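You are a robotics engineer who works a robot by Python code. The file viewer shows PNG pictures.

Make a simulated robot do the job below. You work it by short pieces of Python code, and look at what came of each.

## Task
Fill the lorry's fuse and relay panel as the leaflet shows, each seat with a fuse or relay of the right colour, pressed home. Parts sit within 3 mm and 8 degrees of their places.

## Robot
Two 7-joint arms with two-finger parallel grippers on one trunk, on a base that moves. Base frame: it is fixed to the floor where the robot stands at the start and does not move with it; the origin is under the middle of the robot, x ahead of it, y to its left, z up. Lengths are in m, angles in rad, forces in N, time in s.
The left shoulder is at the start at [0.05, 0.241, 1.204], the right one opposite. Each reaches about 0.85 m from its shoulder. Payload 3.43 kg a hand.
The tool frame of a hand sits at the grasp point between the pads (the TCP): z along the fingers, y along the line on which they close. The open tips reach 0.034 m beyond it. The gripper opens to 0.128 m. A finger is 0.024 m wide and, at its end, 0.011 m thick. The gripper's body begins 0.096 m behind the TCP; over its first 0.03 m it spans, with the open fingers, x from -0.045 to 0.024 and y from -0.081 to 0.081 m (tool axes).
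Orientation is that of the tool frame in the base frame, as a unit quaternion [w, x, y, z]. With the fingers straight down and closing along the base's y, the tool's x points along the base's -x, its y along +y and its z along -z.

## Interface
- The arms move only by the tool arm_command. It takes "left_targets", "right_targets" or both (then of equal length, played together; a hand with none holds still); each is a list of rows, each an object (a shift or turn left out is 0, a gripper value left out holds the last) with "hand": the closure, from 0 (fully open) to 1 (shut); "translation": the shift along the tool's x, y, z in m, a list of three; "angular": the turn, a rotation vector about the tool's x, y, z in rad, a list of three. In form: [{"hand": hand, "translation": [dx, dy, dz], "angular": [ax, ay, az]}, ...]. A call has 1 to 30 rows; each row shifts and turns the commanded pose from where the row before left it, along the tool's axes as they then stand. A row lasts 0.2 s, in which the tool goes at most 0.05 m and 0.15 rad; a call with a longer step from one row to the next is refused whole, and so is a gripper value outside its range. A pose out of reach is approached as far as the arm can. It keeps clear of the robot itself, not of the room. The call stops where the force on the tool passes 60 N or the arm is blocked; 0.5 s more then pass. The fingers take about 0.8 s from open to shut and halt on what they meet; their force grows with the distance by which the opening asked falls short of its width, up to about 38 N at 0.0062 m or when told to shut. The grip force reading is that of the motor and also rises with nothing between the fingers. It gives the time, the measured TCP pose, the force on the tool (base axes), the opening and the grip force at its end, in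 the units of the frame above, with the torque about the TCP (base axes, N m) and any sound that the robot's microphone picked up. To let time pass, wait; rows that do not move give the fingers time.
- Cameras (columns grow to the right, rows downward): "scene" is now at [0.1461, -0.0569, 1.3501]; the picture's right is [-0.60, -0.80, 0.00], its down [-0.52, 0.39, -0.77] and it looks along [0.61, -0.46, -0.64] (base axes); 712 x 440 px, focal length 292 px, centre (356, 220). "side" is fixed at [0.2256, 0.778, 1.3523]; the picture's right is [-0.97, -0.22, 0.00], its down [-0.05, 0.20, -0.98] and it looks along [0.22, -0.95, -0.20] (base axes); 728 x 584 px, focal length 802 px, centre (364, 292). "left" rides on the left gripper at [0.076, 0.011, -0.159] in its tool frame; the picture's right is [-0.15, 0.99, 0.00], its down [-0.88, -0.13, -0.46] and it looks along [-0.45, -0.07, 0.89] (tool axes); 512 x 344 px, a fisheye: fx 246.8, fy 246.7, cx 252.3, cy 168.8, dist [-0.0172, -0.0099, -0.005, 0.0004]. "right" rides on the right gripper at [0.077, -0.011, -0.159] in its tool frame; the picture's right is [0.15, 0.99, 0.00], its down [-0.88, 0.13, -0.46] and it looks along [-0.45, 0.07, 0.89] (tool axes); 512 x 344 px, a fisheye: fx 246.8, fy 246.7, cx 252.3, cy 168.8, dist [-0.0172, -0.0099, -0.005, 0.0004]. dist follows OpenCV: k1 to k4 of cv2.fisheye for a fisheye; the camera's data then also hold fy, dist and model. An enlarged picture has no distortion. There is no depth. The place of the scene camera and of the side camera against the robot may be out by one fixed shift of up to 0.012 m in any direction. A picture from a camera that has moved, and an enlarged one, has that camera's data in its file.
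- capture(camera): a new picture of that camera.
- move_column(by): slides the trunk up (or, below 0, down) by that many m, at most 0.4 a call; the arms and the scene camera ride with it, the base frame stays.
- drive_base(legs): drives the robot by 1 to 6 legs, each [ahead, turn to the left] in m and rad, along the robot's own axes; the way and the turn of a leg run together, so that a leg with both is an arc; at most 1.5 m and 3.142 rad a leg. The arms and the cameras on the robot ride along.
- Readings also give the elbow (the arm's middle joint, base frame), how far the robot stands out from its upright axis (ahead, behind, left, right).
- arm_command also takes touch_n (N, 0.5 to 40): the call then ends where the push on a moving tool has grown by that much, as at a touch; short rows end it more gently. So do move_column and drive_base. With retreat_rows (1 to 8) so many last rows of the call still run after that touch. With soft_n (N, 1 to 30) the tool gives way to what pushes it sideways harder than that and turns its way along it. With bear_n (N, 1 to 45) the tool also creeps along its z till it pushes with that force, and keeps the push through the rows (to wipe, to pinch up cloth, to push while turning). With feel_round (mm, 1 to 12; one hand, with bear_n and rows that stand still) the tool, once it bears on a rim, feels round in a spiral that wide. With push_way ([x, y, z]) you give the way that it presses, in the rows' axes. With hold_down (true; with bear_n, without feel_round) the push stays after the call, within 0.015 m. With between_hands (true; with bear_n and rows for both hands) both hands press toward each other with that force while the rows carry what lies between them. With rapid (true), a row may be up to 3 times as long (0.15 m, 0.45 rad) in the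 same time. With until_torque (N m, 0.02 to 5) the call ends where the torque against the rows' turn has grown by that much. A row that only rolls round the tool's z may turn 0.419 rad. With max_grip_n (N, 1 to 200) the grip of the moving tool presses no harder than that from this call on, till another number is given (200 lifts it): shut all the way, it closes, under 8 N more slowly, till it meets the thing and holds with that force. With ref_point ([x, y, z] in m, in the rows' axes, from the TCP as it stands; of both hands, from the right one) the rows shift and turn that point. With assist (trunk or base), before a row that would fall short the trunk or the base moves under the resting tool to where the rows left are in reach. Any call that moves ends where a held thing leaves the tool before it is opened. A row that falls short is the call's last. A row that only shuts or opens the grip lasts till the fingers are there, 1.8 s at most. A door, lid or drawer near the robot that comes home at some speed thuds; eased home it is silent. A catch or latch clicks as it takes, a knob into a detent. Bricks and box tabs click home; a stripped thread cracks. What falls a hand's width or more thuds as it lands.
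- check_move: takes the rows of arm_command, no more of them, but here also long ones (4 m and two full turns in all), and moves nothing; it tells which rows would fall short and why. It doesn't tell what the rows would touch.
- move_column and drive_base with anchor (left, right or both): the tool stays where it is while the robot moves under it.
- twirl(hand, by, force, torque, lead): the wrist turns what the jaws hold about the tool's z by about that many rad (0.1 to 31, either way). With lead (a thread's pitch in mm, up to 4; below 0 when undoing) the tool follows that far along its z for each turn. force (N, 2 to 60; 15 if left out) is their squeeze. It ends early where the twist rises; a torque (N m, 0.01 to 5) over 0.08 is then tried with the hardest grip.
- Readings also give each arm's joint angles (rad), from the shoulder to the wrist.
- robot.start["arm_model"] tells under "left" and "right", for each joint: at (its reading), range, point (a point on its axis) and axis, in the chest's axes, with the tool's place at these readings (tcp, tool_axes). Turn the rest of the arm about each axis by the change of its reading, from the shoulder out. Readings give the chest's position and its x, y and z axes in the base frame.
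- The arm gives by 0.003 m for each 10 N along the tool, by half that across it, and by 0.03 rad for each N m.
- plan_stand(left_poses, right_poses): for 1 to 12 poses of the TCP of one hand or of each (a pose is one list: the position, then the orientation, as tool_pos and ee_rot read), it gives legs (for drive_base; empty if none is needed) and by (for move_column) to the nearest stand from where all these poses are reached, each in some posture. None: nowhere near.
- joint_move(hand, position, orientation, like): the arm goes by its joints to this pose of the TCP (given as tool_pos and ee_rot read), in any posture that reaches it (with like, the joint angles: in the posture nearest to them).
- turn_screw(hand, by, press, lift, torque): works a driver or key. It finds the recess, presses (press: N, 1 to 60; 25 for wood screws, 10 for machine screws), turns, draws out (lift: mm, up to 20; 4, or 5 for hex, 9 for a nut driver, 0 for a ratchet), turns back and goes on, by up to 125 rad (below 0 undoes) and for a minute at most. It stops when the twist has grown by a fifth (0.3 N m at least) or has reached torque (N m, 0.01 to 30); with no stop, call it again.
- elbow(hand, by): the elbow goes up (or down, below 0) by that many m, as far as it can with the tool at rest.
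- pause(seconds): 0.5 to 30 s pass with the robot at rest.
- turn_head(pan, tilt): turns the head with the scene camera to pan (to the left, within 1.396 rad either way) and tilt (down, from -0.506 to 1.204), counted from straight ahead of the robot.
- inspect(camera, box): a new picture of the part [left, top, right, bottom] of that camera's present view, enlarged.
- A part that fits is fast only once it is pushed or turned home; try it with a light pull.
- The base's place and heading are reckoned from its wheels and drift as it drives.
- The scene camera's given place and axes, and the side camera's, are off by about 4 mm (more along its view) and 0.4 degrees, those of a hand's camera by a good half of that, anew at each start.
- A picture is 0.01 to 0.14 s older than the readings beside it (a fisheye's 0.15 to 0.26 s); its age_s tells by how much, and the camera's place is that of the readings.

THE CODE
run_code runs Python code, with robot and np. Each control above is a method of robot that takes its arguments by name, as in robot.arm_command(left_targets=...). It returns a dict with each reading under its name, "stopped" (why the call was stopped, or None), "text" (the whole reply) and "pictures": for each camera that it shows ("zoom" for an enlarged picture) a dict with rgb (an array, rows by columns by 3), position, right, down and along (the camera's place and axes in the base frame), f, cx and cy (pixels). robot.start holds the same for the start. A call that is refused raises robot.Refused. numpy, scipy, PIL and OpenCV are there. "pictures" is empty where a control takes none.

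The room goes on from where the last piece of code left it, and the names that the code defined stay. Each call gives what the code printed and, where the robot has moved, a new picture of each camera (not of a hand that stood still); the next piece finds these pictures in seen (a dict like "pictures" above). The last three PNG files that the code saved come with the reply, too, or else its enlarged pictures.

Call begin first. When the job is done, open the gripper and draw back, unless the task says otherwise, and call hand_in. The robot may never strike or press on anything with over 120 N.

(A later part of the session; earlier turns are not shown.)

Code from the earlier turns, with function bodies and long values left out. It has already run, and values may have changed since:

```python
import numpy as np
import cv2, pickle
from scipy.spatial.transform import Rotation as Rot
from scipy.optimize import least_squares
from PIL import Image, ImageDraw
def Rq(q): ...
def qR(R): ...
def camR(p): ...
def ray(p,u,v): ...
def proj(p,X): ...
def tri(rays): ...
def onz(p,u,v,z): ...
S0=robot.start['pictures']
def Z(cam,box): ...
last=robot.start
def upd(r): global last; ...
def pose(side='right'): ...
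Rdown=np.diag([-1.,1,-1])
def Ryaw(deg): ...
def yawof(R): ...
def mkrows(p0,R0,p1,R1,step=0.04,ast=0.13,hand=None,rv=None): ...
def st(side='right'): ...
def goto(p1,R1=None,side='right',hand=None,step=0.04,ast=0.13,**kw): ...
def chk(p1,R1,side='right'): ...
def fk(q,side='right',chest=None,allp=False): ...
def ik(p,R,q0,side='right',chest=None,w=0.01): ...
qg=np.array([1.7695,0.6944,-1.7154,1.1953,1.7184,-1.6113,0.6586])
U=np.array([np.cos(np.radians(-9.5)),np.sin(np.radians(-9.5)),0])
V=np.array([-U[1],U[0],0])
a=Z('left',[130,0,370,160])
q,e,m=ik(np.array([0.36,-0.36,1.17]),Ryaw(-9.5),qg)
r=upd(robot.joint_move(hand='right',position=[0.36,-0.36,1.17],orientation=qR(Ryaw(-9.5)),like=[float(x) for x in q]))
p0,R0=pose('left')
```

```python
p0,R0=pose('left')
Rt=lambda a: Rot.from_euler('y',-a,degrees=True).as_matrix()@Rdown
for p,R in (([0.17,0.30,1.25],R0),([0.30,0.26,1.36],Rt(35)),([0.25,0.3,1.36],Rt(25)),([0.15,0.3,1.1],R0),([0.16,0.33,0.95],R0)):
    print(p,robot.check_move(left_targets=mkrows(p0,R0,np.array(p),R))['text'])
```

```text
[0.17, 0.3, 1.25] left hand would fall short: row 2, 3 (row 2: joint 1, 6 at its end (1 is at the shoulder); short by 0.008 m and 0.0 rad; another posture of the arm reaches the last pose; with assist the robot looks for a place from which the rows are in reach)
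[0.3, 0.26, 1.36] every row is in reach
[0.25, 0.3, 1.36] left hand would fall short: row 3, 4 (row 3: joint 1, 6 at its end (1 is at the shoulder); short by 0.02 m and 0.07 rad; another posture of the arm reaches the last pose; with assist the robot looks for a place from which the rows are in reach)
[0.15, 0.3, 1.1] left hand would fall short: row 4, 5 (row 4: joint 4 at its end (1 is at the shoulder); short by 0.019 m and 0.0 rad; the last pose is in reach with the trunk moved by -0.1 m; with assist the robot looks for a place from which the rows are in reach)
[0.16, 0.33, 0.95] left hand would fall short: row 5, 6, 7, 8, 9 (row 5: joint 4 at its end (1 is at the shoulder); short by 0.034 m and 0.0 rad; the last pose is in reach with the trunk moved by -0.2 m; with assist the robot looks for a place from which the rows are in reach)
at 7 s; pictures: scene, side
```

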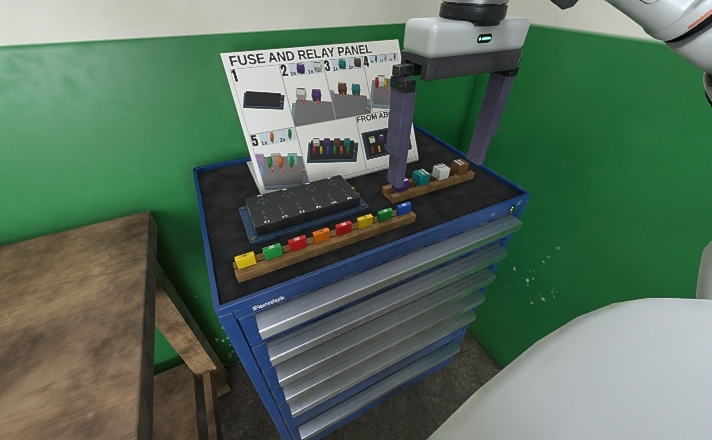

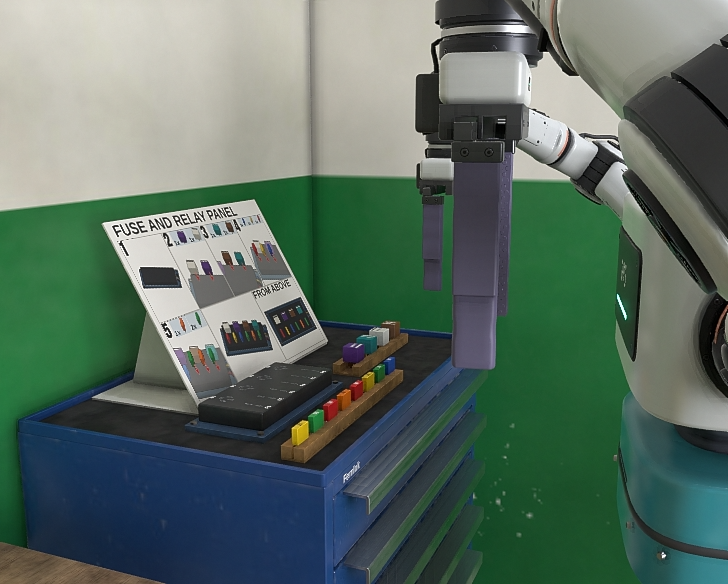

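```python
r=goto([0.30,0.26,1.36],Rt(35),side='left'); st('left')
r=upd(robot.drive_base(legs=[[0.075,0.0]])); print(r['text'])
r=upd(robot.turn_head(pan=-0.62,tilt=0.72)); print(r['text'])
```

```text
left t=8.4 [0.3007 0.2606 1.359 ] yaw -0.04 z [ 0.5723  0.0019 -0.82  ] F [-0.4, 0.0, 0.4] T [0.0, -0.02, 0.04] open 0.1279 gf 0.1 stop None
clock: 9.8
left_tool_pos: [0.3767, 0.2597, 1.3605]
left_ee_rot: [0.299, 0.001, 0.954, 0.0]
left_wrist_force: [0.5, 0.3, 0.9]
left_ft_torque: [-0.03, 0.03, 0.01]
left_opening: 0.1279
left_gripper_force: 0.0
left_joint angles: [2.738, 1.018, -1.47, 1.979, -1.04, 1.962, -2.058]
left_elbow: [0.1974, 0.4926, 1.3714]
right_tool_pos: [0.4356, -0.359, 1.1706]
right_ee_rot: [-0.001, 0.083, 0.997, -0.001]
right_wrist_force: [-0.4, 0.6, 0.1]
right_ft_torque: [0.01, 0.03, 0.0]
right_opening: 0.1279
right_gripper_force: 0.0
right_joint angles: [2.361, 1.227, -1.827, 1.894, 1.988, -1.951, 0.88]
right_elbow: [0.2142, -0.5252, 1.2869]
trunk travel left (down, up): [-0.376, 0.026]
robot x, y, heading: [0.0757, -0.001, -0.002]
stands out: [0.41, 0.28, 0.558, 0.592]
chest position: [0.0766, 0.0003, 1.2044]
chest axes: [[1.0, -0.0011, -0.0008], [0.0011, 1.0, 0.0], [0.0008, 0.0, 1.0]]
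head pan, tilt: [-0.642, 0.7]
clock: 10.8
left_tool_pos: [0.3763, 0.2598, 1.3608]
left_ee_rot: [0.299, 0.001, 0.954, 0.0]
left_wrist_force: [-0.5, -0.3, 0.3]
left_ft_torque: [-0.01, -0.02, 0.01]
left_opening: 0.1279
left_gripper_force: 0.0
left_joint angles: [2.738, 1.018, -1.47, 1.979, -1.04, 1.962, -2.058]
left_elbow: [0.1951, 0.4949, 1.3681]
right_tool_pos: [0.4353, -0.359, 1.171]
right_ee_rot: [-0.001, 0.083, 0.997, 0.0]
right_wrist_force: [0.0, 0.1, -0.2]
right_ft_torque: [-0.01, 0.0, 0.0]
right_opening: 0.1279
right_gripper_force: 0.1
right_joint angles: [2.361, 1.227, -1.827, 1.894, 1.988, -1.951, 0.88]
right_elbow: [0.2167, -0.5255, 1.2867]
trunk travel left (down, up): [-0.376, 0.026]
robot x, y, heading: [0.0761, -0.001, -0.002]
stands out: [0.409, 0.28, 0.558, 0.592]
chest position: [0.0763, 0.0003, 1.2044]
chest axes: [[1.0, -0.0011, 0.0], [0.0011, 1.0, 0.0], [0.0, 0.0, 1.0]]
head pan, tilt: [-0.621, 0.721]
at 11 s; pictures: scene, right, left, side
```

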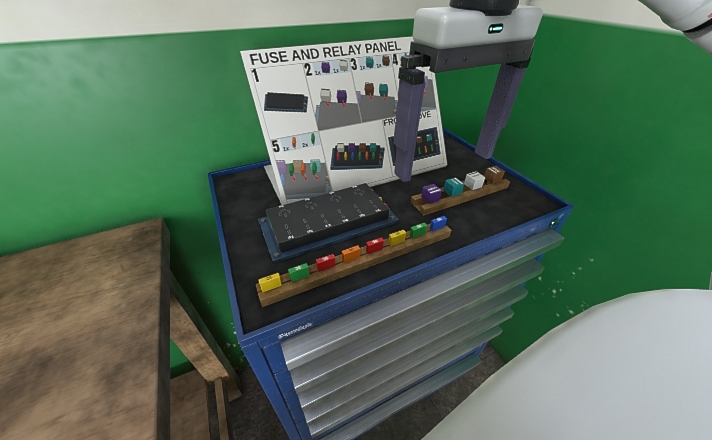

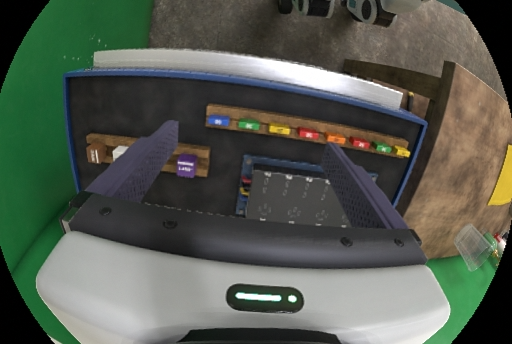

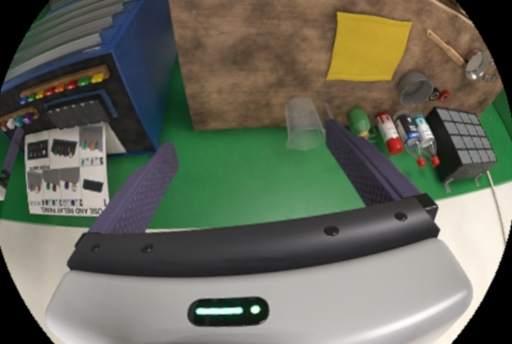

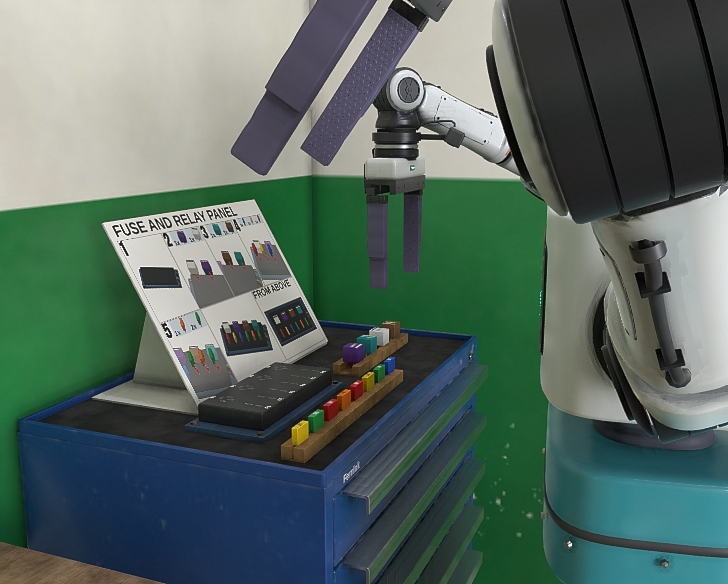

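```python
PSI=-9.5
r=goto([0.60,-0.27,1.08],Ryaw(PSI)); st()
r=upd(robot.pause(seconds=0.5)); st(); print(last['right_joint angles'],last['chest position'])
a=Z('right',[170,110,340,240]);Image.fromarray(a['rgb']).save('a.png'); print({k:v for k,v in a.items() if k!='rgb'},a['rgb'].shape)
b=Z('right',[210,130,295,187]);Image.fromarray(b['rgb']).save('b.png'); print({k:v for k,v in b.items() if k!='rgb'},b['rgb'].shape)
```

```text
right t=12.5 [ 0.5993 -0.2718  1.0785] yaw -9.52 z [-0.0042 -0.0017 -1.    ] F [0.5, 0.1, -0.3] T [-0.01, -0.05, -0.02] open 0.1279 gf 0.1 stop None
right t=13.0 [ 0.5995 -0.2717  1.0787] yaw -9.52 z [-0.002   0.0002 -1.    ] F [-0.9, 0.6, 1.0] T [0.0, 0.0, 0.02] open 0.1279 gf 0.1 stop None
[1.997, 0.737, -1.88, 1.426, 1.88, -1.607, 0.812] [0.0763, 0.0004, 1.204]
{'position': array([ 0.5218, -0.2714,  1.239 ]), 'right': array([ 0.0183,  0.9998, -0.0018]), 'down': array([ 0.8911, -0.0154,  0.4536]), 'along': array([ 0.4534, -0.0099, -0.8912]), 'f': 689.7, 'cx': 246.9, 'cy': 236.0, 'age_s': 0.18} (512, 512, 3)
{'position': array([ 0.5218, -0.2714,  1.239 ]), 'right': array([ 0.0183,  0.9998, -0.0018]), 'down': array([ 0.8911, -0.0154,  0.4536]), 'along': array([ 0.4534, -0.0099, -0.8912]), 'f': 1460.0, 'cx': 254.7, 'cy': 318.1, 'age_s': 0.18} (512, 512, 3)
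at 13 s; pictures: scene, right, side, a.png, b.png
```

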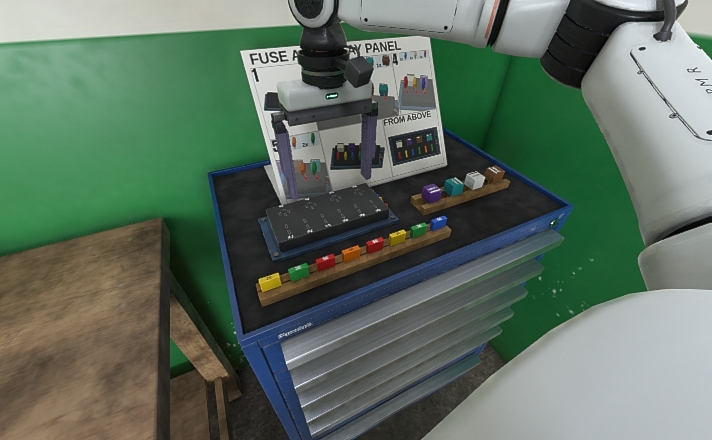

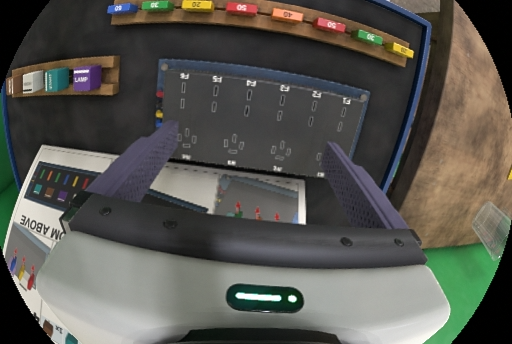

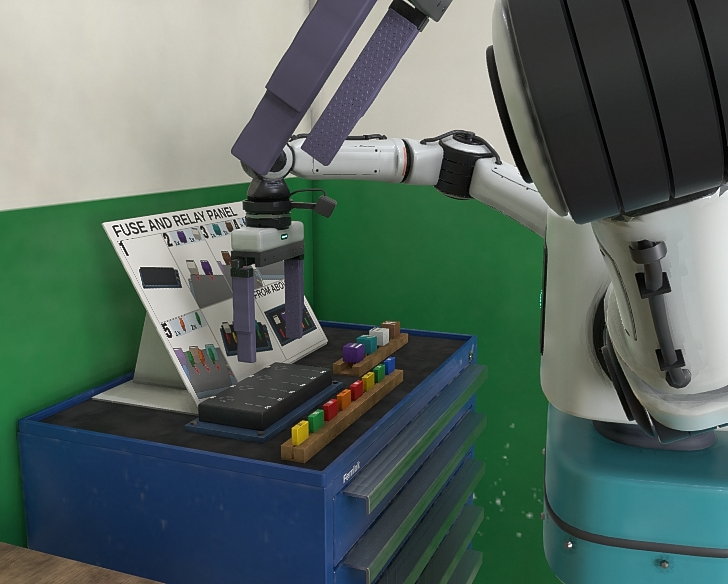

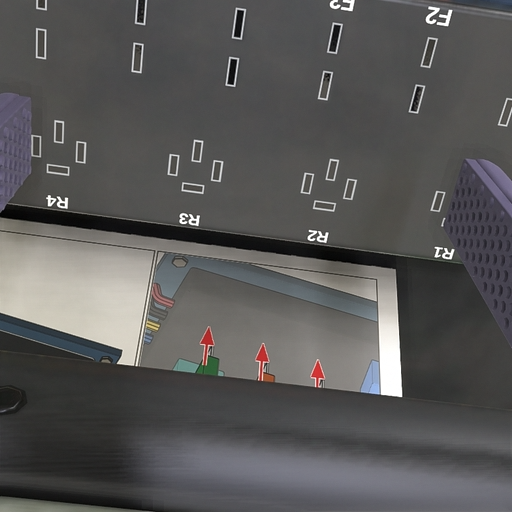

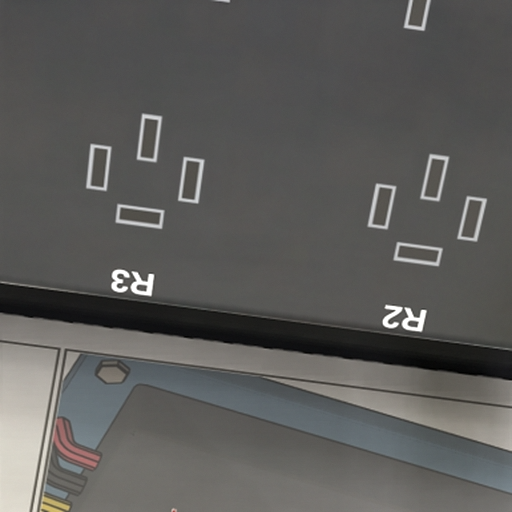

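```python
from scipy import ndimage as ndi
DATA=[]
def settle(t=0.5):
    return upd(robot.pause(seconds=t))
def cap(cam='right'):
    return robot.capture(camera=cam)['pictures'][cam]
SIZE={'right':(512,344),'left':(512,344),'scene':(712,440),'side':(728,584)}
def zoomat(cam,X,half,base=None):
    if base is None: base=cap(cam)
    u,v=proj(base,X)[0]; W,H=SIZE[cam]
    hv=half if cam in('right','left') else half*H/W
    u=np.clip(u,half,W-half); v=np.clip(v,hv,H-hv)
    return Z(cam,[int(round(u-half)),int(round(v-hv)),int(round(u+half)),int(round(v+hv))])
def W(u,v,z): return U*u+V*v+np.array([0,0,z])
def uvz(X): X=np.array(X); return np.stack([X@U,X@V,X[...,2]],-1)
def rect(p,u0,u1,v0,v1,z,res=0.0002):
    us=np.arange(u1,u0,-res); vs=np.arange(v1,v0,-res)
    uu,vv=np.meshgrid(us,vs,indexing='ij')
    X=uu[...,None]*U+vv[...,None]*V+np.array([0,0,z])
    px=proj(p,X.reshape(-1,3)).reshape(len(us),len(vs),2).astype(np.float32)
    return cv2.remap(p['rgb'],px[...,0],px[...,1],cv2.INTER_CUBIC)
def view(pos,yaw,targets,half=60):
    goto(pos,Ryaw(yaw)); settle(); st()
    base=cap()
    pics=[zoomat('right',X,half,base) for X in targets]
    DATA.append(dict(pose=pose(),pics=pics,base=base,q=last['right_joint angles']))
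    return pics
print(uvz([0.5474,-0.341,0.9925]),uvz([0.5759,-0.1721,0.994]),uvz([0.6376,-0.3493,0.9925]))
T=[W(0.645,-0.125,0.993),W(0.645,-0.205,0.993)]
pics=view(W(0.665,-0.165,1.07),PSI,T)
ims=[rect(p,0.58,0.705,-0.28,-0.05,0.993,0.00025) for p in pics]
Image.fromarray(np.vstack(ims)).save('a.png')
```

```text
[ 0.5962 -0.246   0.9925] [ 0.5964 -0.0747  0.994 ] [ 0.6865 -0.2393  0.9925]
right t=14.2 [ 0.6292 -0.2722  1.0696] yaw -9.52 z [-0.0022 -0.0018 -1.    ] F [-0.2, -0.8, 0.2] T [0.01, -0.03, -0.01] open 0.1279 gf 0.0 stop None
at 14 s; pictures: scene, right, side, a.png
```

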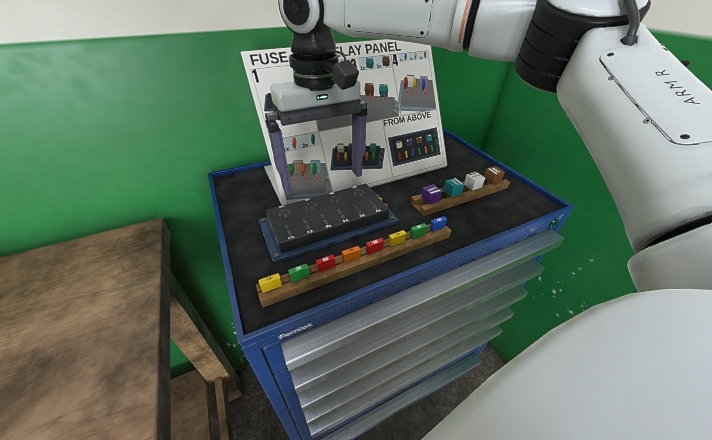

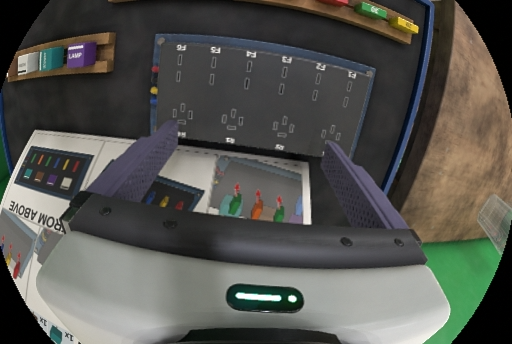

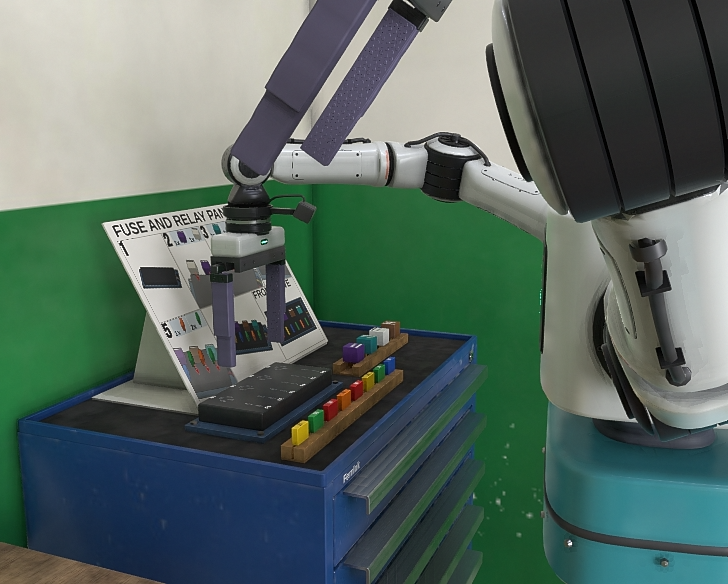

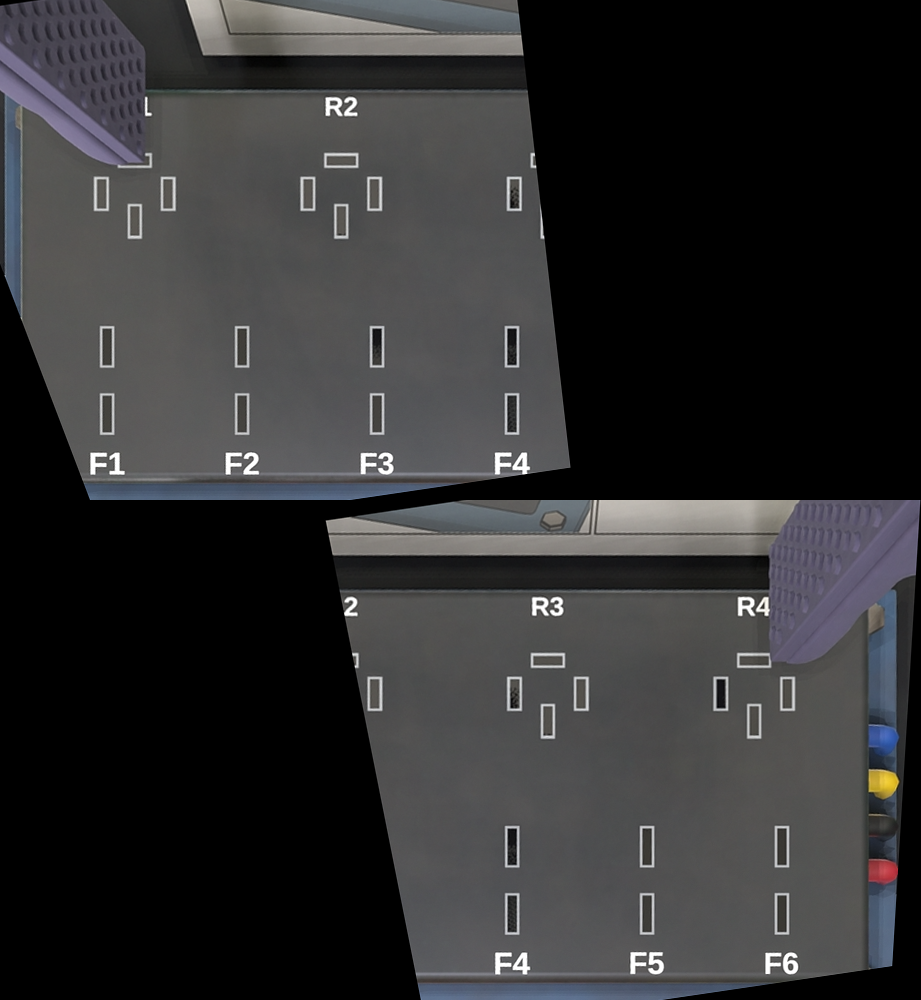

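```python
view(W(0.635,-0.165,1.13),PSI,T)
view(W(0.635,-0.13,1.085),PSI+90,T)
view(W(0.635,-0.20,1.085),PSI+90,T)
view(W(0.615,-0.165,1.085),PSI+175,T)
goto(W(0.625,-0.165,1.085),Ryaw(PSI+90))
view(W(0.665,-0.12,1.07),PSI,T)
view(W(0.635,-0.20,1.085),PSI-90,T)
view(W(0.635,-0.13,1.085),PSI-90,T)
view(W(0.665,-0.21,1.07),PSI,T)
ims=[np.maximum(*[rect(p,0.58,0.705,-0.28,-0.05,0.993,0.0005) for p in d['pics']]) for d in DATA]
Image.fromarray(np.vstack([np.hstack(ims[i:i+3]) for i in (0,3,6)])).save('a.png')
for d in DATA: print(d['q'])
```

```text
right t=15.5 [ 0.5984 -0.2674  1.1308] yaw -9.64 z [ 0.0037 -0.0043 -1.    ] F [-0.6, 0.7, 0.0] T [0.01, -0.02, 0.0] open 0.1279 gf 0.0 stop None
right t=18.9 [ 0.6047 -0.2337  1.0859] yaw 80.67 z [-0.0011  0.0043 -1.    ] F [-0.1, -0.7, -0.3] T [-0.03, 0.03, -0.02] open 0.1279 gf 0.1 stop None
right t=20.3 [ 0.5932 -0.3012  1.0842] yaw 80.43 z [ 0.0085 -0.0007 -1.    ] F [-1.0, -0.7, -0.8] T [-0.02, 0.02, 0.03] open 0.1279 gf 0.1 stop None
right t=23.6 [ 0.5789 -0.2655  1.085 ] yaw 165.41 z [-0.0079  0.001  -1.    ] F [-0.2, 0.8, 0.0] T [-0.01, 0.0, 0.02] open 0.1279 gf 0.1 stop None
right t=29.9 [ 0.6355 -0.2276  1.0706] yaw -9.40 z [ 0.0003  0.004  -1.    ] F [-0.6, 0.4, -0.7] T [-0.02, 0.01, 0.01] open 0.1279 gf 0.1 stop None
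right t=33.4 [ 0.5946 -0.3004  1.084 ] yaw -99.66 z [ 0.0013 -0.0015 -1.    ] F [0.8, -0.4, 0.4] T [0.0, -0.02, 0.01] open 0.1279 gf 0.1 stop None
right t=34.7 [ 0.6045 -0.2341  1.0866] yaw -99.57 z [ 0.0041 -0.0018 -1.    ] F [0.3, -0.6, 0.6] T [-0.01, 0.01, 0.0] open 0.1279 gf 0.0 stop None
right t=38.1 [ 0.6203 -0.3171  1.0681] yaw -9.17 z [-0.0015  0.0061 -1.    ] F [0.2, 0.3, 0.2] T [-0.01, 0.02, -0.03] open 0.1279 gf 0.0 stop None
[1.957, 0.66, -1.894, 1.272, 1.881, -1.588, 0.731]
[2.087, 0.695, -1.873, 1.354, 1.941, -1.693, 0.789]
[1.925, 0.661, -1.756, 1.393, 1.843, -1.653, -0.689]
[1.925, 0.826, -1.747, 1.443, 1.792, -1.682, -0.796]
[1.89, 0.787, -1.67, 1.511, 1.794, -1.716, -2.159]
[1.922, 0.56, -1.852, 1.236, 1.881, -1.585, 0.801]
[2.105, 0.78, -2.026, 1.44, 1.941, -1.559, 2.309]
[2.084, 0.62, -2.005, 1.396, 1.991, -1.532, 2.416]
[1.967, 0.761, -1.901, 1.29, 1.864, -1.602, 0.646]
at 38 s; pictures: scene, right, side, a.png
```

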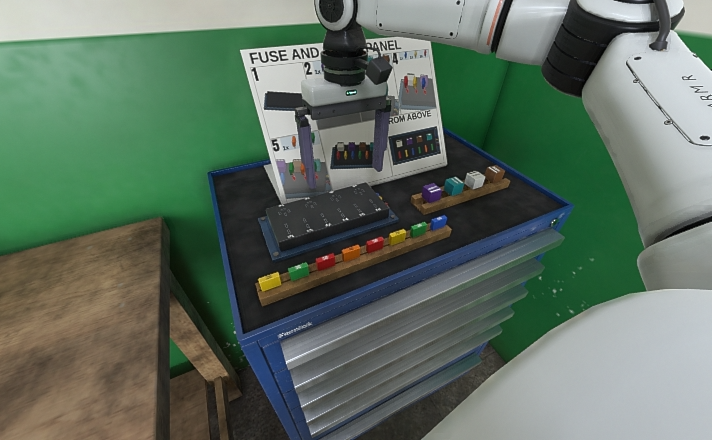

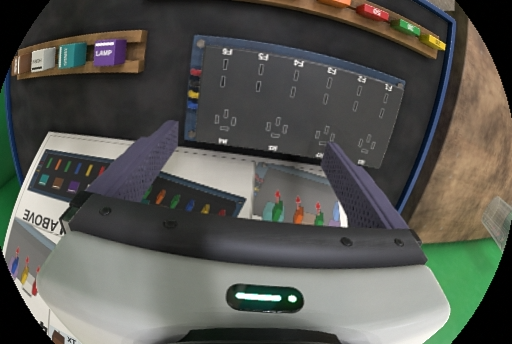

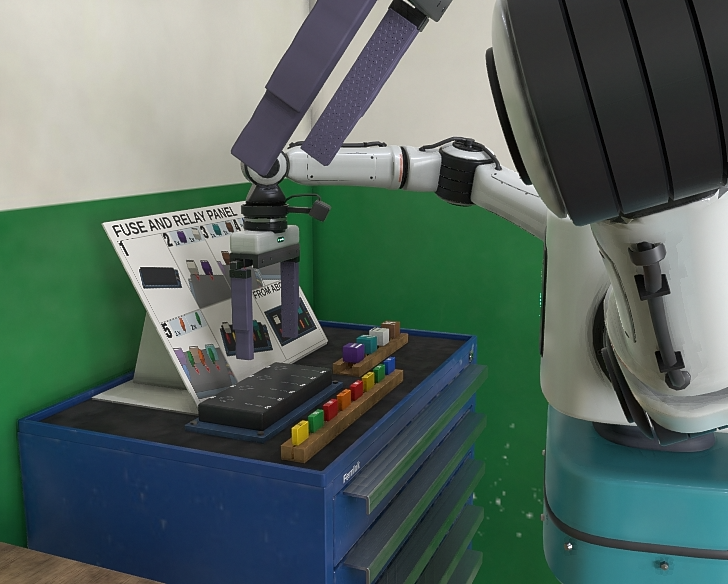

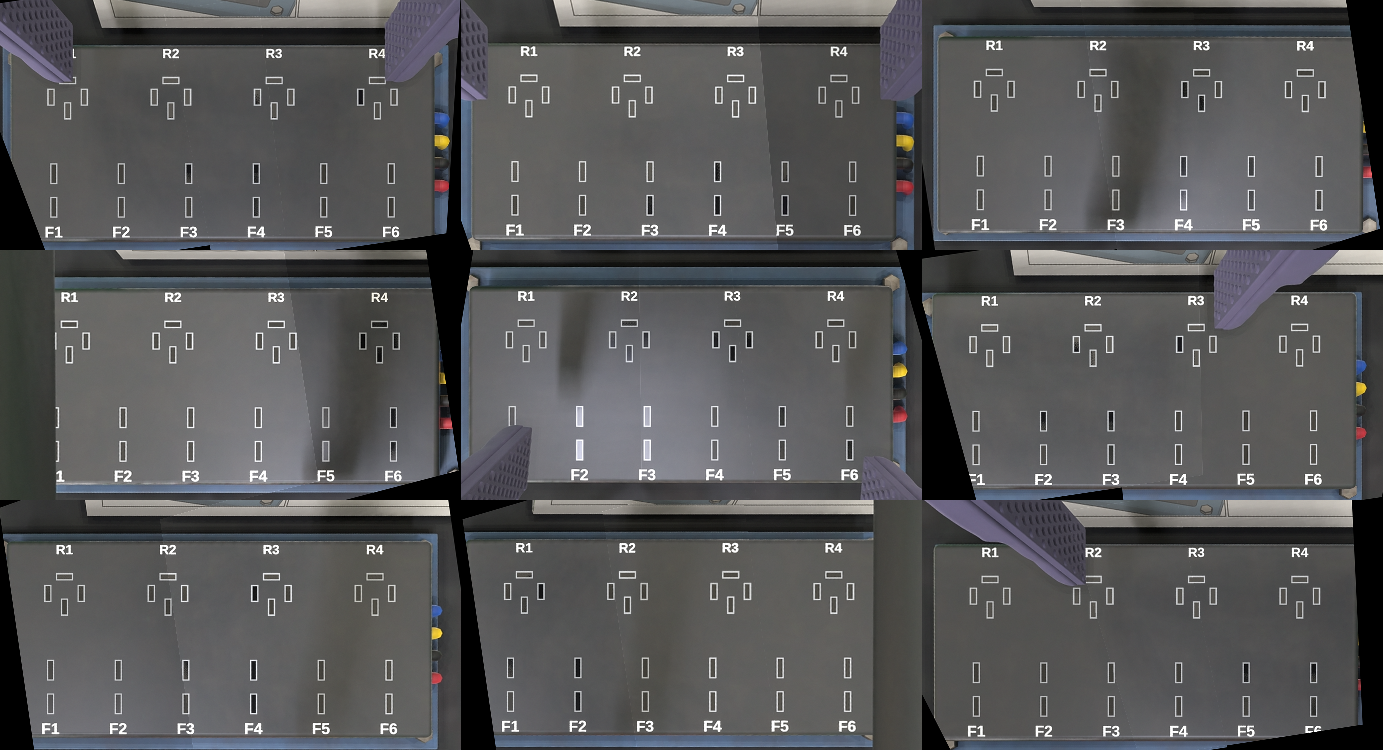

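```python
def slotmodel(pf=0.034,pr=0.052,df=0.0084,uR=0.0471,s=0.0084,t=0.0084,b=0.007):
    M=[];K=[];N=[]
    for i in range(6):
        for sg in (1,-1): M.append([sg*df,(2.5-i)*pf]);K.append('f');N.append('F%d'%(i+1))
    for j in range(4):
        v=(1.5-j)*pr
        M+= [[uR,v+s],[uR,v-s],[uR+t,v],[uR-b,v]];K+=['r','r','h','r'];N+=['R%d'%(j+1)]*4
    return np.array(M),K,N
def templ(kind,res):
    L={'f':0.0098,'r':0.0079,'h':0.0079}[kind];Wd=0.003
    hl=int(round((L/2+0.0012)/res));hw=int(round((Wd/2+0.0012)/res))
    y,x=np.mgrid[-hl:hl+1,-hw:hw+1]*res
    d=np.maximum(np.abs(y)-L/2,np.abs(x)-Wd/2)
    t=np.exp(-(d/0.00035)**2).astype(np.float32)
    return t.T.copy() if kind=='h' else t
def detect(p,u0=0.6095,v0=-0.1615,z=0.993,res=0.0002,srch=0.005,thr=0.7):
    box=(0.58,0.705,-0.28,-0.05)
    im=rect(p,*box,z,res); g=im.min(2).astype(np.float32)
    g=np.maximum(g-cv2.medianBlur(im.min(2),31).astype(np.float32),0)
    M,K,N=slotmodel(); out={}
    sc={k:cv2.matchTemplate(g,templ(k,res),cv2.TM_CCOEFF_NORMED) for k in 'frh'}
    for i,(m,k) in enumerate(zip(M,K)):
        th,tw=templ(k,res).shape
        r=(box[1]-(u0+m[0]))/res-th//2;c=(box[3]-(v0+m[1]))/res-tw//2;n=int(srch/res)
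        r0,c0=max(int(r)-n,1),max(int(c)-n,1)
        sub=sc[k][r0:int(r)+n,c0:int(c)+n]
        a,b=np.unravel_index(np.argmax(sub),sub.shape);a+=r0;b+=c0;s=sc[k]
        if s[a,b]<thr or a+1>=s.shape[0] or b+1>=s.shape[1]: continue
        da=0.5*(s[a-1,b]-s[a+1,b])/(s[a-1,b]-2*s[a,b]+s[a+1,b]);db=0.5*(s[a,b-1]-s[a,b+1])/(s[a,b-1]-2*s[a,b]+s[a,b+1])
        X=W(box[1]-(a+da+th//2)*res,box[3]-(b+db+tw//2)*res,z)
        px=proj(p,X)[0]
        if px.min()<15 or px[0]>p['rgb'].shape[1]-15 or px[1]>p['rgb'].shape[0]-15: continue
        out[i]=(px,s[a,b],uvz(X)[:2]-m)
    return out
# nominal mount
Rs=[d['pose'][1].T@camR(d['base']) for d in DATA]; ts=[d['pose'][1].T@(d['base']['position']-d['pose'][0]) for d in DATA]
Rm=Rot.from_matrix(Rs).mean().as_matrix(); tm=np.mean(ts,0); print(Rm,tm,np.std(ts,0))
OBS=[]
for k,d in enumerate(DATA):
    offs=[]
    for p in d['pics']:
        o=detect(p)
        med=np.median([x[2] for x in o.values()],0)
        for i,(px,s,off) in o.items():
            if np.abs(off-med).max()<0.0015: OBS.append((k,p,i,px)); offs.append(off)
    print(k,len(offs),np.mean(offs,0),np.std(offs,0), np.abs(camR(d['pics'][0])-camR(d['base'])).max())
```

```text
[[ 0.1462 -0.8804 -0.4512]
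 [ 0.9893  0.1297  0.0674]
 [-0.0008 -0.4562  0.8899]] [ 0.0768 -0.012  -0.1597] [0.0013 0.0009 0.0007]
0 30 [ 0.6098 -0.161 ] [0.0002 0.0004] 0.0
1 39 [ 0.6108 -0.1612] [0.0002 0.0003] 0.0
2 33 [ 0.6135 -0.1636] [0.0002 0.0002] 0.0
3 35 [ 0.6128 -0.162 ] [0.0002 0.0003] 0.0
4 31 [ 0.6134 -0.1597] [0.0002 0.0004] 0.0
5 31 [ 0.6111 -0.1611] [0.0002 0.0004] 0.0
6 33 [ 0.6116 -0.1596] [0.0002 0.0003] 0.0
7 38 [ 0.6126 -0.1588] [0.0002 0.0004] 0.0
8 33 [ 0.6102 -0.1612] [0.0002 0.0004] 0.0
at 38 s; pictures: none, as the robot has not moved
```

```python
for t,d in zip(ts,DATA): print(t,d['base']['position'],d['pics'][0]['position'],d['pics'][1]['position'])
r=robot.capture(camera='right'); print(r.keys(), r['text'])
for i in range(5):
    r=settle(0.5); c=cap(); p,R=pose()
    print(r['clock'],p,r['right_ee_rot'],c['position'],c['along'],R.T@(c['position']-p),r['chest position'],r['chest axes'][2],r['robot x, y, heading'])
r=goto(pose()[0]+[0,0,0.002]); c=r['pictures']['right'];p,R=pose(); print(p,c['position'],R.T@(c['position']-p), list(r['pictures']))
```

```text
[ 0.0773 -0.0126 -0.1603] [ 0.5512 -0.2715  1.2301] [ 0.5512 -0.2715  1.2301] [ 0.5512 -0.2715  1.2301]
[ 0.0756 -0.013  -0.1597] [ 0.5211 -0.2669  1.2902] [ 0.5211 -0.2669  1.2902] [ 0.5211 -0.2669  1.2902]
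[ 0.0793 -0.0125 -0.1603] [ 0.6043 -0.3147  1.2459] [ 0.6043 -0.3147  1.2459] [ 0.6043 -0.3147  1.2459]
[ 0.078  -0.013  -0.1594] [ 0.5917 -0.3802  1.2436] [ 0.5917 -0.3802  1.2436] [ 0.5917 -0.3802  1.2436]
[ 0.0774 -0.0119 -0.1602] [ 0.6581 -0.2737  1.2446] [ 0.6581 -0.2737  1.2446] [ 0.6581 -0.2737  1.2446]
[ 0.0757 -0.0113 -0.1591] [ 0.5589 -0.227   1.2297] [ 0.5589 -0.227   1.2297] [ 0.5589 -0.227   1.2297]
[ 0.0746 -0.0119 -0.1604] [ 0.5952 -0.2246  1.2443] [ 0.5952 -0.2246  1.2443] [ 0.5952 -0.2246  1.2443]
[ 0.0763 -0.0099 -0.1583] [ 0.6068 -0.1569  1.2448] [ 0.6068 -0.1569  1.2448] [ 0.6068 -0.1569  1.2448]
[ 0.0768 -0.0123 -0.1593] [ 0.5428 -0.318   1.2275] [ 0.5428 -0.318   1.2275] [ 0.5428 -0.318   1.2275]
dict_keys(['stopped', 'text', 'taken', 'pictures']) taken
38.6 [ 0.6203 -0.317   1.0682] [-0.001, 0.08, 0.997, 0.003] [ 0.5428 -0.3179  1.2276] [ 0.455  -0.0004 -0.8904] [ 0.0768 -0.0123 -0.1593] [0.0753, -0.0009, 1.203] [0.0, 0.0, 1.0] [0.0761, -0.001, -0.002]
39.1 [ 0.6203 -0.317   1.0682] [-0.001, 0.08, 0.997, 0.003] [ 0.5428 -0.3178  1.2275] [ 0.455  -0.0004 -0.8905] [ 0.0768 -0.0122 -0.1592] [0.0753, -0.0009, 1.203] [0.0, 0.0, 1.0] [0.0761, -0.001, -0.002]
39.6 [ 0.6203 -0.317   1.0682] [-0.001, 0.08, 0.997, 0.003] [ 0.5428 -0.3179  1.2275] [ 0.4549 -0.0005 -0.8905] [ 0.0768 -0.0123 -0.1592] [0.0753, -0.0009, 1.203] [0.0, 0.0, 1.0] [0.0761, -0.001, -0.002]
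40.2 [ 0.6203 -0.317   1.0682] [-0.001, 0.08, 0.997, 0.003] [ 0.5428 -0.3179  1.2275] [ 0.4549 -0.0005 -0.8905] [ 0.0768 -0.0123 -0.1592] [0.0753, -0.0009, 1.203] [0.0, 0.0, 1.0] [0.0761, -0.001, -0.002]
40.7 [ 0.6203 -0.317   1.0682] [-0.001, 0.08, 0.997, 0.003] [ 0.5428 -0.3179  1.2275] [ 0.4549 -0.0005 -0.8905] [ 0.0768 -0.0123 -0.1592] [0.0753, -0.0009, 1.203] [0.0, 0.0, 1.0] [0.0761, -0.001, -0.002]
Traceback (most recent call last):
  File "code17", line 7, in <module>
    r=goto(pose()[0]+[0,0,0.002]); c=r['pictures']['right'];p,R=pose(); print(p,c['position'],R.T@(c['position']-p), list(r['pictures']))
                                     ~~~~~~~~~~~~~^^^^^^^^^
KeyError: 'right'
at 41 s; pictures: scene, side
```

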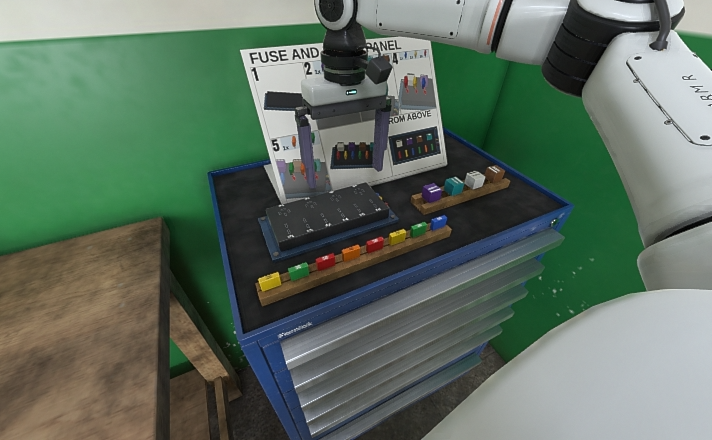

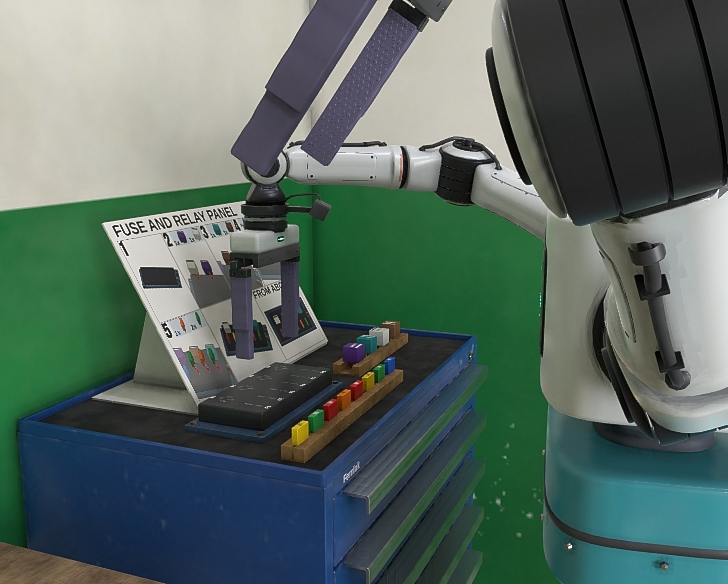

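```python
def pproj(p,Rc,tc,X):
    c=(np.atleast_2d(X)-tc)@Rc
    return np.stack([p['f']*c[:,0]/c[:,2]+p['cx'],p['f']*c[:,1]/c[:,2]+p['cy']],1)
nv=len(DATA)
def unpack(x):
    M=slotmodel(0.034,*x[:6])[0]
    return M,x[6:].reshape(nv,6)
P0=np.array([0.6118,-0.161,0.991])
def PX(M): return np.array([W(P0[0]+m[0],P0[1]+m[1],P0[2]) for m in M])
def res(x):
    M,C=unpack(x); X=PX(M); out=[]
    Rc=[Rot.from_rotvec(C[k,3:]).as_matrix()@camR(DATA[k]['base']) for k in range(nv)]
    for k,p,i,px in OBS:
        out.append(pproj(p,Rc[k],DATA[k]['base']['position']+C[k,:3],X[i])[0]-px)
    return np.ravel(out)
x0=np.r_[0.052,0.0084,0.0471,0.0084,0.0084,0.007,np.zeros(nv*6)]
s=least_squares(res,x0,loss='soft_l1',f_scale=0.3,x_scale=0.001)
print('rms',np.sqrt(np.mean(res(s.x)**2)),s.x[:6]*1000)
SM=s.x[:6].copy(); M,C=unpack(s.x)
for k,d in enumerate(DATA):
    d['Rc']=Rot.from_rotvec(C[k,3:]).as_matrix()@camR(d['base']); d['tc']=d['base']['position']+C[k,:3]
    p,R=d['pose']
    print(k,'vs cam',(R.T@C[k,:3]*1000).round(2),(R.T@C[k,3:]*1000).round(1),' vs tool',(R.T@(d['tc']-p)*1000).round(2),(Rot.from_matrix(R.T@d['Rc']@Rm.T).as_rotvec()*1000).round(1))
```

```text
rms 0.08079443752915863 [52.0045  8.4589 47.0079  8.3798  8.3831  6.8799]
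0 vs cam [-1.46  0.11  0.19] [ 0.8 -0.6  0.3]  vs tool [  75.88  -12.44 -160.14] [1.  0.7 0.6]
1 vs cam [-1.08 -0.3  -0.14] [-0.9  2.1 -1.2]  vs tool [  74.52  -13.34 -159.82] [-2.9  3.6 -1.5]
2 vs cam [-2.63  1.24  1.05] [-1.7  0.6 -1.4]  vs tool [  76.71  -11.22 -159.3 ] [-0.6  0.1  0.8]
3 vs cam [-0.81  1.21 -0.02] [ 0.9  2.3 -0.1]  vs tool [  77.22  -11.79 -159.37] [-0.9  2.1 -1.8]
4 vs cam [-1.52  1.64  0.1 ] [1.  1.5 0.2]  vs tool [  75.92  -10.21 -160.13] [ 1.2  1.4 -1.1]
5 vs cam [-1.07  0.17  0.12] [-0.9  3.1  1.3]  vs tool [  74.65  -11.12 -159.  ] [1.7 2.1 1.5]
6 vs cam [-1.3  -0.13  0.77] [-1.   0.4 -0.1]  vs tool [  73.32  -12.   -159.65] [-1.9  0.3  0.1]
7 vs cam [-1.36 -1.07 -0.14] [-0.2  0.1 -0.2]  vs tool [  74.98  -10.95 -158.47] [ 0.1 -0.7  0.2]
8 vs cam [-1.92 -0.52  0.18] [-1.1  3.1 -0.4]  vs tool [  74.84  -12.84 -159.1 ] [-0.8  3.  -0.3]
at 41 s; pictures: none, as the robot has not moved
```

```python
MS=slotmodel(0.034,0.052,0.00846,0.047,0.0084,0.0084,0.0069)[0]
# joint estimate of mount and panel offset
A=[];b=[]
for d in DATA:
    p,R=d['pose']
    for (Rr,rhs) in ((R,d['tc']-p),(camR(d['base'])@Rm.T,d['tc']-(d['base']['position']-camR(d['base'])@Rm.T@tm))):
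        A.append(np.hstack([Rr,-np.eye(3)[:,:2]]));b.append(rhs)
sol=np.linalg.lstsq(np.vstack(A),np.hstack(b),rcond=None)[0]; print(sol)
TC=sol[:3].copy()
sh=np.array([sol[3],sol[4],0]); P0=P0+uvz(sh); print(P0)
for d in DATA: d['tc']=d['tc']+sh
RC=Rot.from_matrix([ (camR(d['base'])@Rm.T).T@d['Rc'] for d in DATA]+[d['pose'][1].T@d['Rc'] for d in DATA]).mean().as_matrix()
XS=PX(MS)
def fixpic(p,Rc,tc):
    q=dict(p); q['position']=np.array(tc); q['right'],q['down'],q['along']=Rc[:,0],Rc[:,1],Rc[:,2]; return q
def pnp(pics,verbose=True,skip=()):
    obs=[]
    for p in pics:
        o=detect(p,u0=P0[0],v0=P0[1],z=P0[2])
        o={i:x for i,x in o.items() if i not in skip}
        if not o: continue
        med=np.median([x[2] for x in o.values()],0)
        obs+=[(p,i,px) for i,(px,s,off) in o.items() if np.abs(off-med).max()<0.0012]
    R0=camR(pics[0]);t0=np.array(pics[0]['position'])
    def f(x):
        Rc=Rot.from_rotvec(x[3:]).as_matrix()@R0
        return np.r_[np.ravel([pproj(p,Rc,t0+x[:3],XS[i])[0]-px for p,i,px in obs]),x[3:]/0.003*0.1,x[:3]/0.002*0.1]
    s=least_squares(f,np.zeros(6),loss='soft_l1',f_scale=0.3,x_scale=0.001)
    Rc=Rot.from_rotvec(s.x[3:]).as_matrix()@R0;tc=t0+s.x[:3]
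    Rt_=Rc@RC.T; pt=tc-Rt_@TC
    if verbose: print('pnp n=%d rms=%.2f'%(len(obs),np.sqrt(np.mean(s.fun[:-6]**2))),'tcp uvz',(uvz(pt)*1000).round(2),'yaw %.2f'%(yawof(Rt_)-PSI),'zaxis',(uvz(Rt_[:,2])*1000).round(1)[:2],'| read',(uvz(pose()[0])*1000).round(1))
    return pt,Rt_,Rc,tc
def look(targets=None,half=60):
    base=cap()
    return [zoomat('right',X,half,base) for X in (targets or T)]
def rel(d_uvz,rot=(0,0,0),R0=None,step=0.04,hand=None,**kw):
    # shift in panel axes (m), turn as rotation vector in panel axes (rad)
    if R0 is None: R0=pose()[1]
    d=W(*d_uvz); w=W(*rot)
    rows=mkrows(np.zeros(3),R0,d,None,step,0.13,hand,rv=R0.T@w)
    r=upd(robot.arm_command(right_targets=rows,**kw))
    if r['stopped']: print('STOP',r['stopped'])
    return r
settle(); pnp(look())
for d in [(0.0005,0,0),(0,0.0005,0),(-0.001,0,0),(0,-0.001,0),(0,0,-0.01),(0,0,0.01),(0,0,0),(0,0.03,0),(0,-0.03,0)]:
    rel(d); settle(); print(d,end=' '); pnp(look())
```

```text
[ 0.0753 -0.0115 -0.1594  0.0003  0.0007]
[ 0.6119 -0.1602  0.991 ]
pnp n=33 rms=0.04 tcp uvz [ 664.4  -210.56 1069.84] yaw 0.29 zaxis [-3.3  4.8] | read [ 664.3 -210.8 1069.8]
(0.0005, 0, 0) pnp n=33 rms=0.06 tcp uvz [ 665.56 -210.1  1070.27] yaw 0.29 zaxis [-2.6  4.5] | read [ 666.  -210.8 1070.8]
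(0, 0.0005, 0) pnp n=33 rms=0.06 tcp uvz [ 665.57 -210.17 1070.27] yaw 0.28 zaxis [-2.5  4.5] | read [ 666.  -210.9 1070.9]
(-0.001, 0, 0) pnp n=33 rms=0.10 tcp uvz [ 664.69 -209.72 1070.33] yaw 0.29 zaxis [-2.6  3.7] | read [ 663.5 -210.3 1070.4]
(0, -0.001, 0) pnp n=33 rms=0.10 tcp uvz [ 664.25 -210.6  1070.34] yaw 0.30 zaxis [-2.6  3.7] | read [ 663.7 -210.9 1070.8]
(0, 0, -0.01) pnp n=31 rms=0.09 tcp uvz [ 664.41 -210.43 1060.12] yaw 0.30 zaxis [-3.   3.4] | read [ 663.4 -210.6 1059.3]
(0, 0, 0.01) pnp n=33 rms=0.06 tcp uvz [ 663.4  -210.5  1070.23] yaw 0.28 zaxis [-4.3  4.8] | read [ 662.1 -209.7 1072. ]
(0, 0, 0) pnp n=33 rms=0.06 tcp uvz [ 663.53 -210.5  1070.12] yaw 0.28 zaxis [-4.3  4.7] | read [ 662.1 -209.7 1072. ]
(0, 0.03, 0) pnp n=32 rms=0.07 tcp uvz [ 664.07 -179.78 1069.31] yaw 0.28 zaxis [-4.6  1.1] | read [ 664.2 -179.6 1069.2]
(0, -0.03, 0) pnp n=33 rms=0.08 tcp uvz [ 664.33 -211.3  1070.1 ] yaw 0.27 zaxis [-3.4  2.9] | read [ 664.2 -210.4 1070.3]
at 50 s; pictures: scene, side, 159_zoom.png, 163_zoom.png, 164_zoom.png
```

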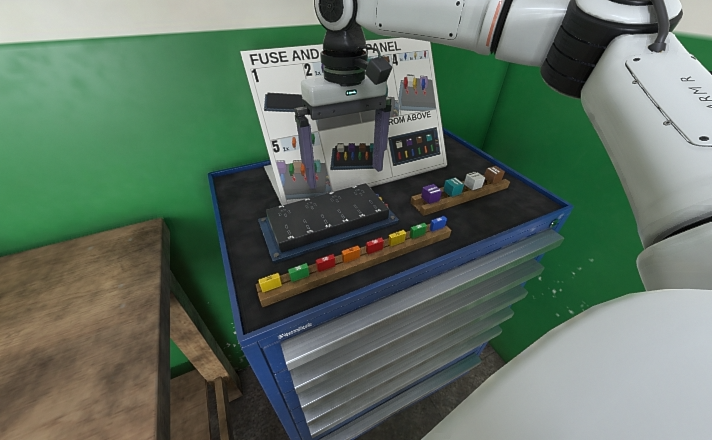

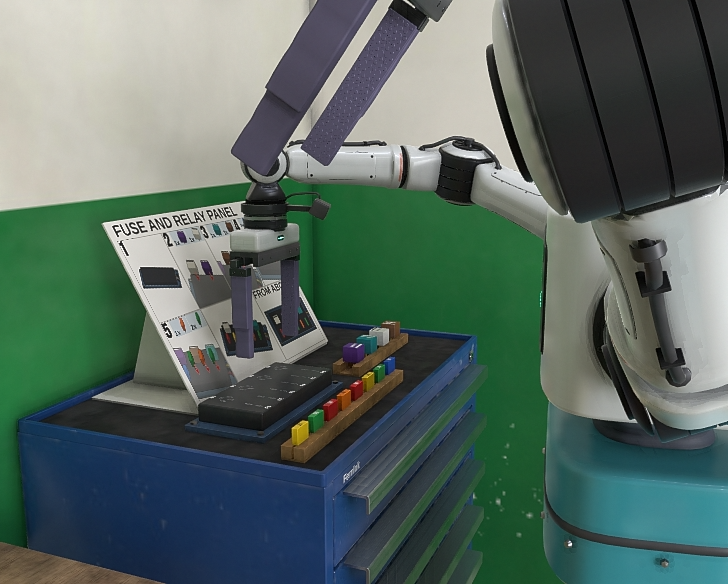

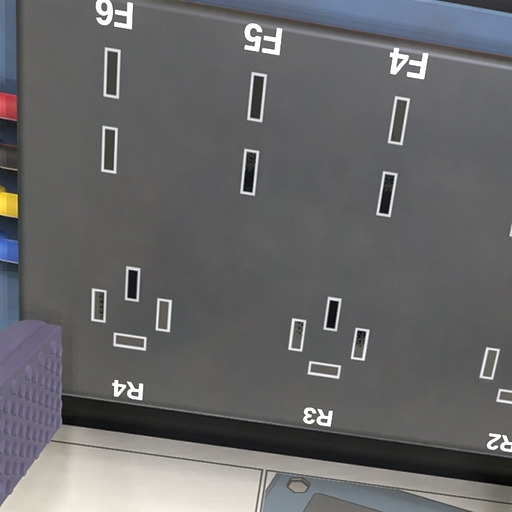

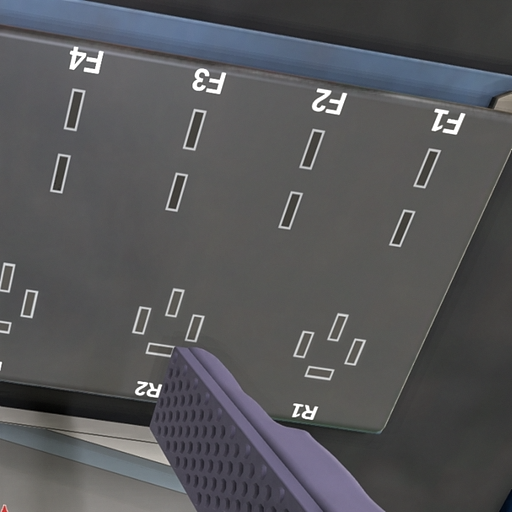

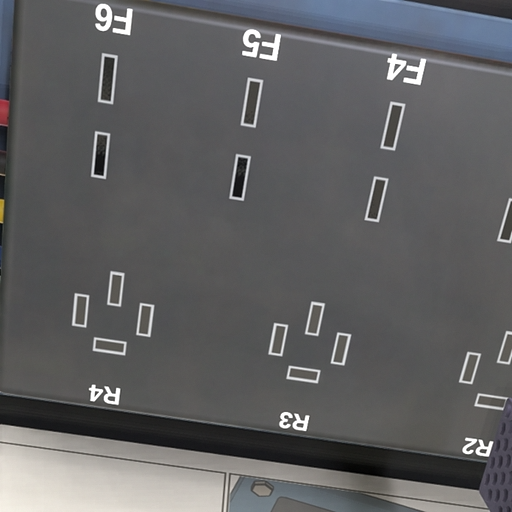

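```python
def grip(op=None,val=None,n=1,**kw):
    h=val if val is not None else 1-op/0.128
    r=upd(robot.arm_command(right_targets=[{'hand':float(h)}]*n,**kw))
    if r['stopped']: print('STOP',r['stopped'])
    return r
def toolpic(p):
    # the picture with its camera given in the tool frame
    return fixpic(p,RC,TC)
def draw(p,segs,pts=(),col=(255,0,0),scale=1):
    im=Image.fromarray(p['rgb']).resize((p['rgb'].shape[1]*scale,p['rgb'].shape[0]*scale),Image.BICUBIC);d=ImageDraw.Draw(im)
    for a,b in segs:
        q=(proj(p,np.array([a,b]))+0.5)*scale-0.5; d.line([tuple(q[0]),tuple(q[1])],fill=col,width=1)
    for a in pts:
        q=(proj(p,np.array(a))[0]+0.5)*scale-0.5; d.ellipse([q[0]-2,q[1]-2,q[0]+2,q[1]+2],outline=(0,255,0))
    return im
def boxsegs(c,h,R=np.eye(3)):
    import itertools
    P=[np.array(c)+R@(np.array(s)*h) for s in itertools.product((-1,1),repeat=3)]
    return [(P[i],P[j]) for i in range(8) for j in range(i+1,8) if bin(i^j).count('1')==1]
grip(0.03); settle(); st()
a=Z('right',[205,100,305,200]); op=last['right_opening']
segs=boxsegs([0,op/2+0.0055,0.014],np.array([0.012,0.0055,0.02]))+boxsegs([0,-op/2-0.0055,0.014],np.array([0.012,0.0055,0.02]))
draw(toolpic(a),segs,scale=2).save('a.png')
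b=zoomat('side',pose()[0]+[0,0,-0.02],60); Image.fromarray(b['rgb']).save('b.png')
c=zoomat('scene',pose()[0]+[0,0,-0.02],60); Image.fromarray(c['rgb']).save('c.png')
```

```text
right t=52.0 [ 0.6204 -0.3172  1.0704] yaw -9.17 z [-0.0037  0.0043 -1.    ] F [-0.5, -0.4, 1.0] T [-0.02, -0.01, 0.0] open 0.0295 gf 0.1 stop None
at 52 s; pictures: scene, right, side, a.png, b.png, c.png
```

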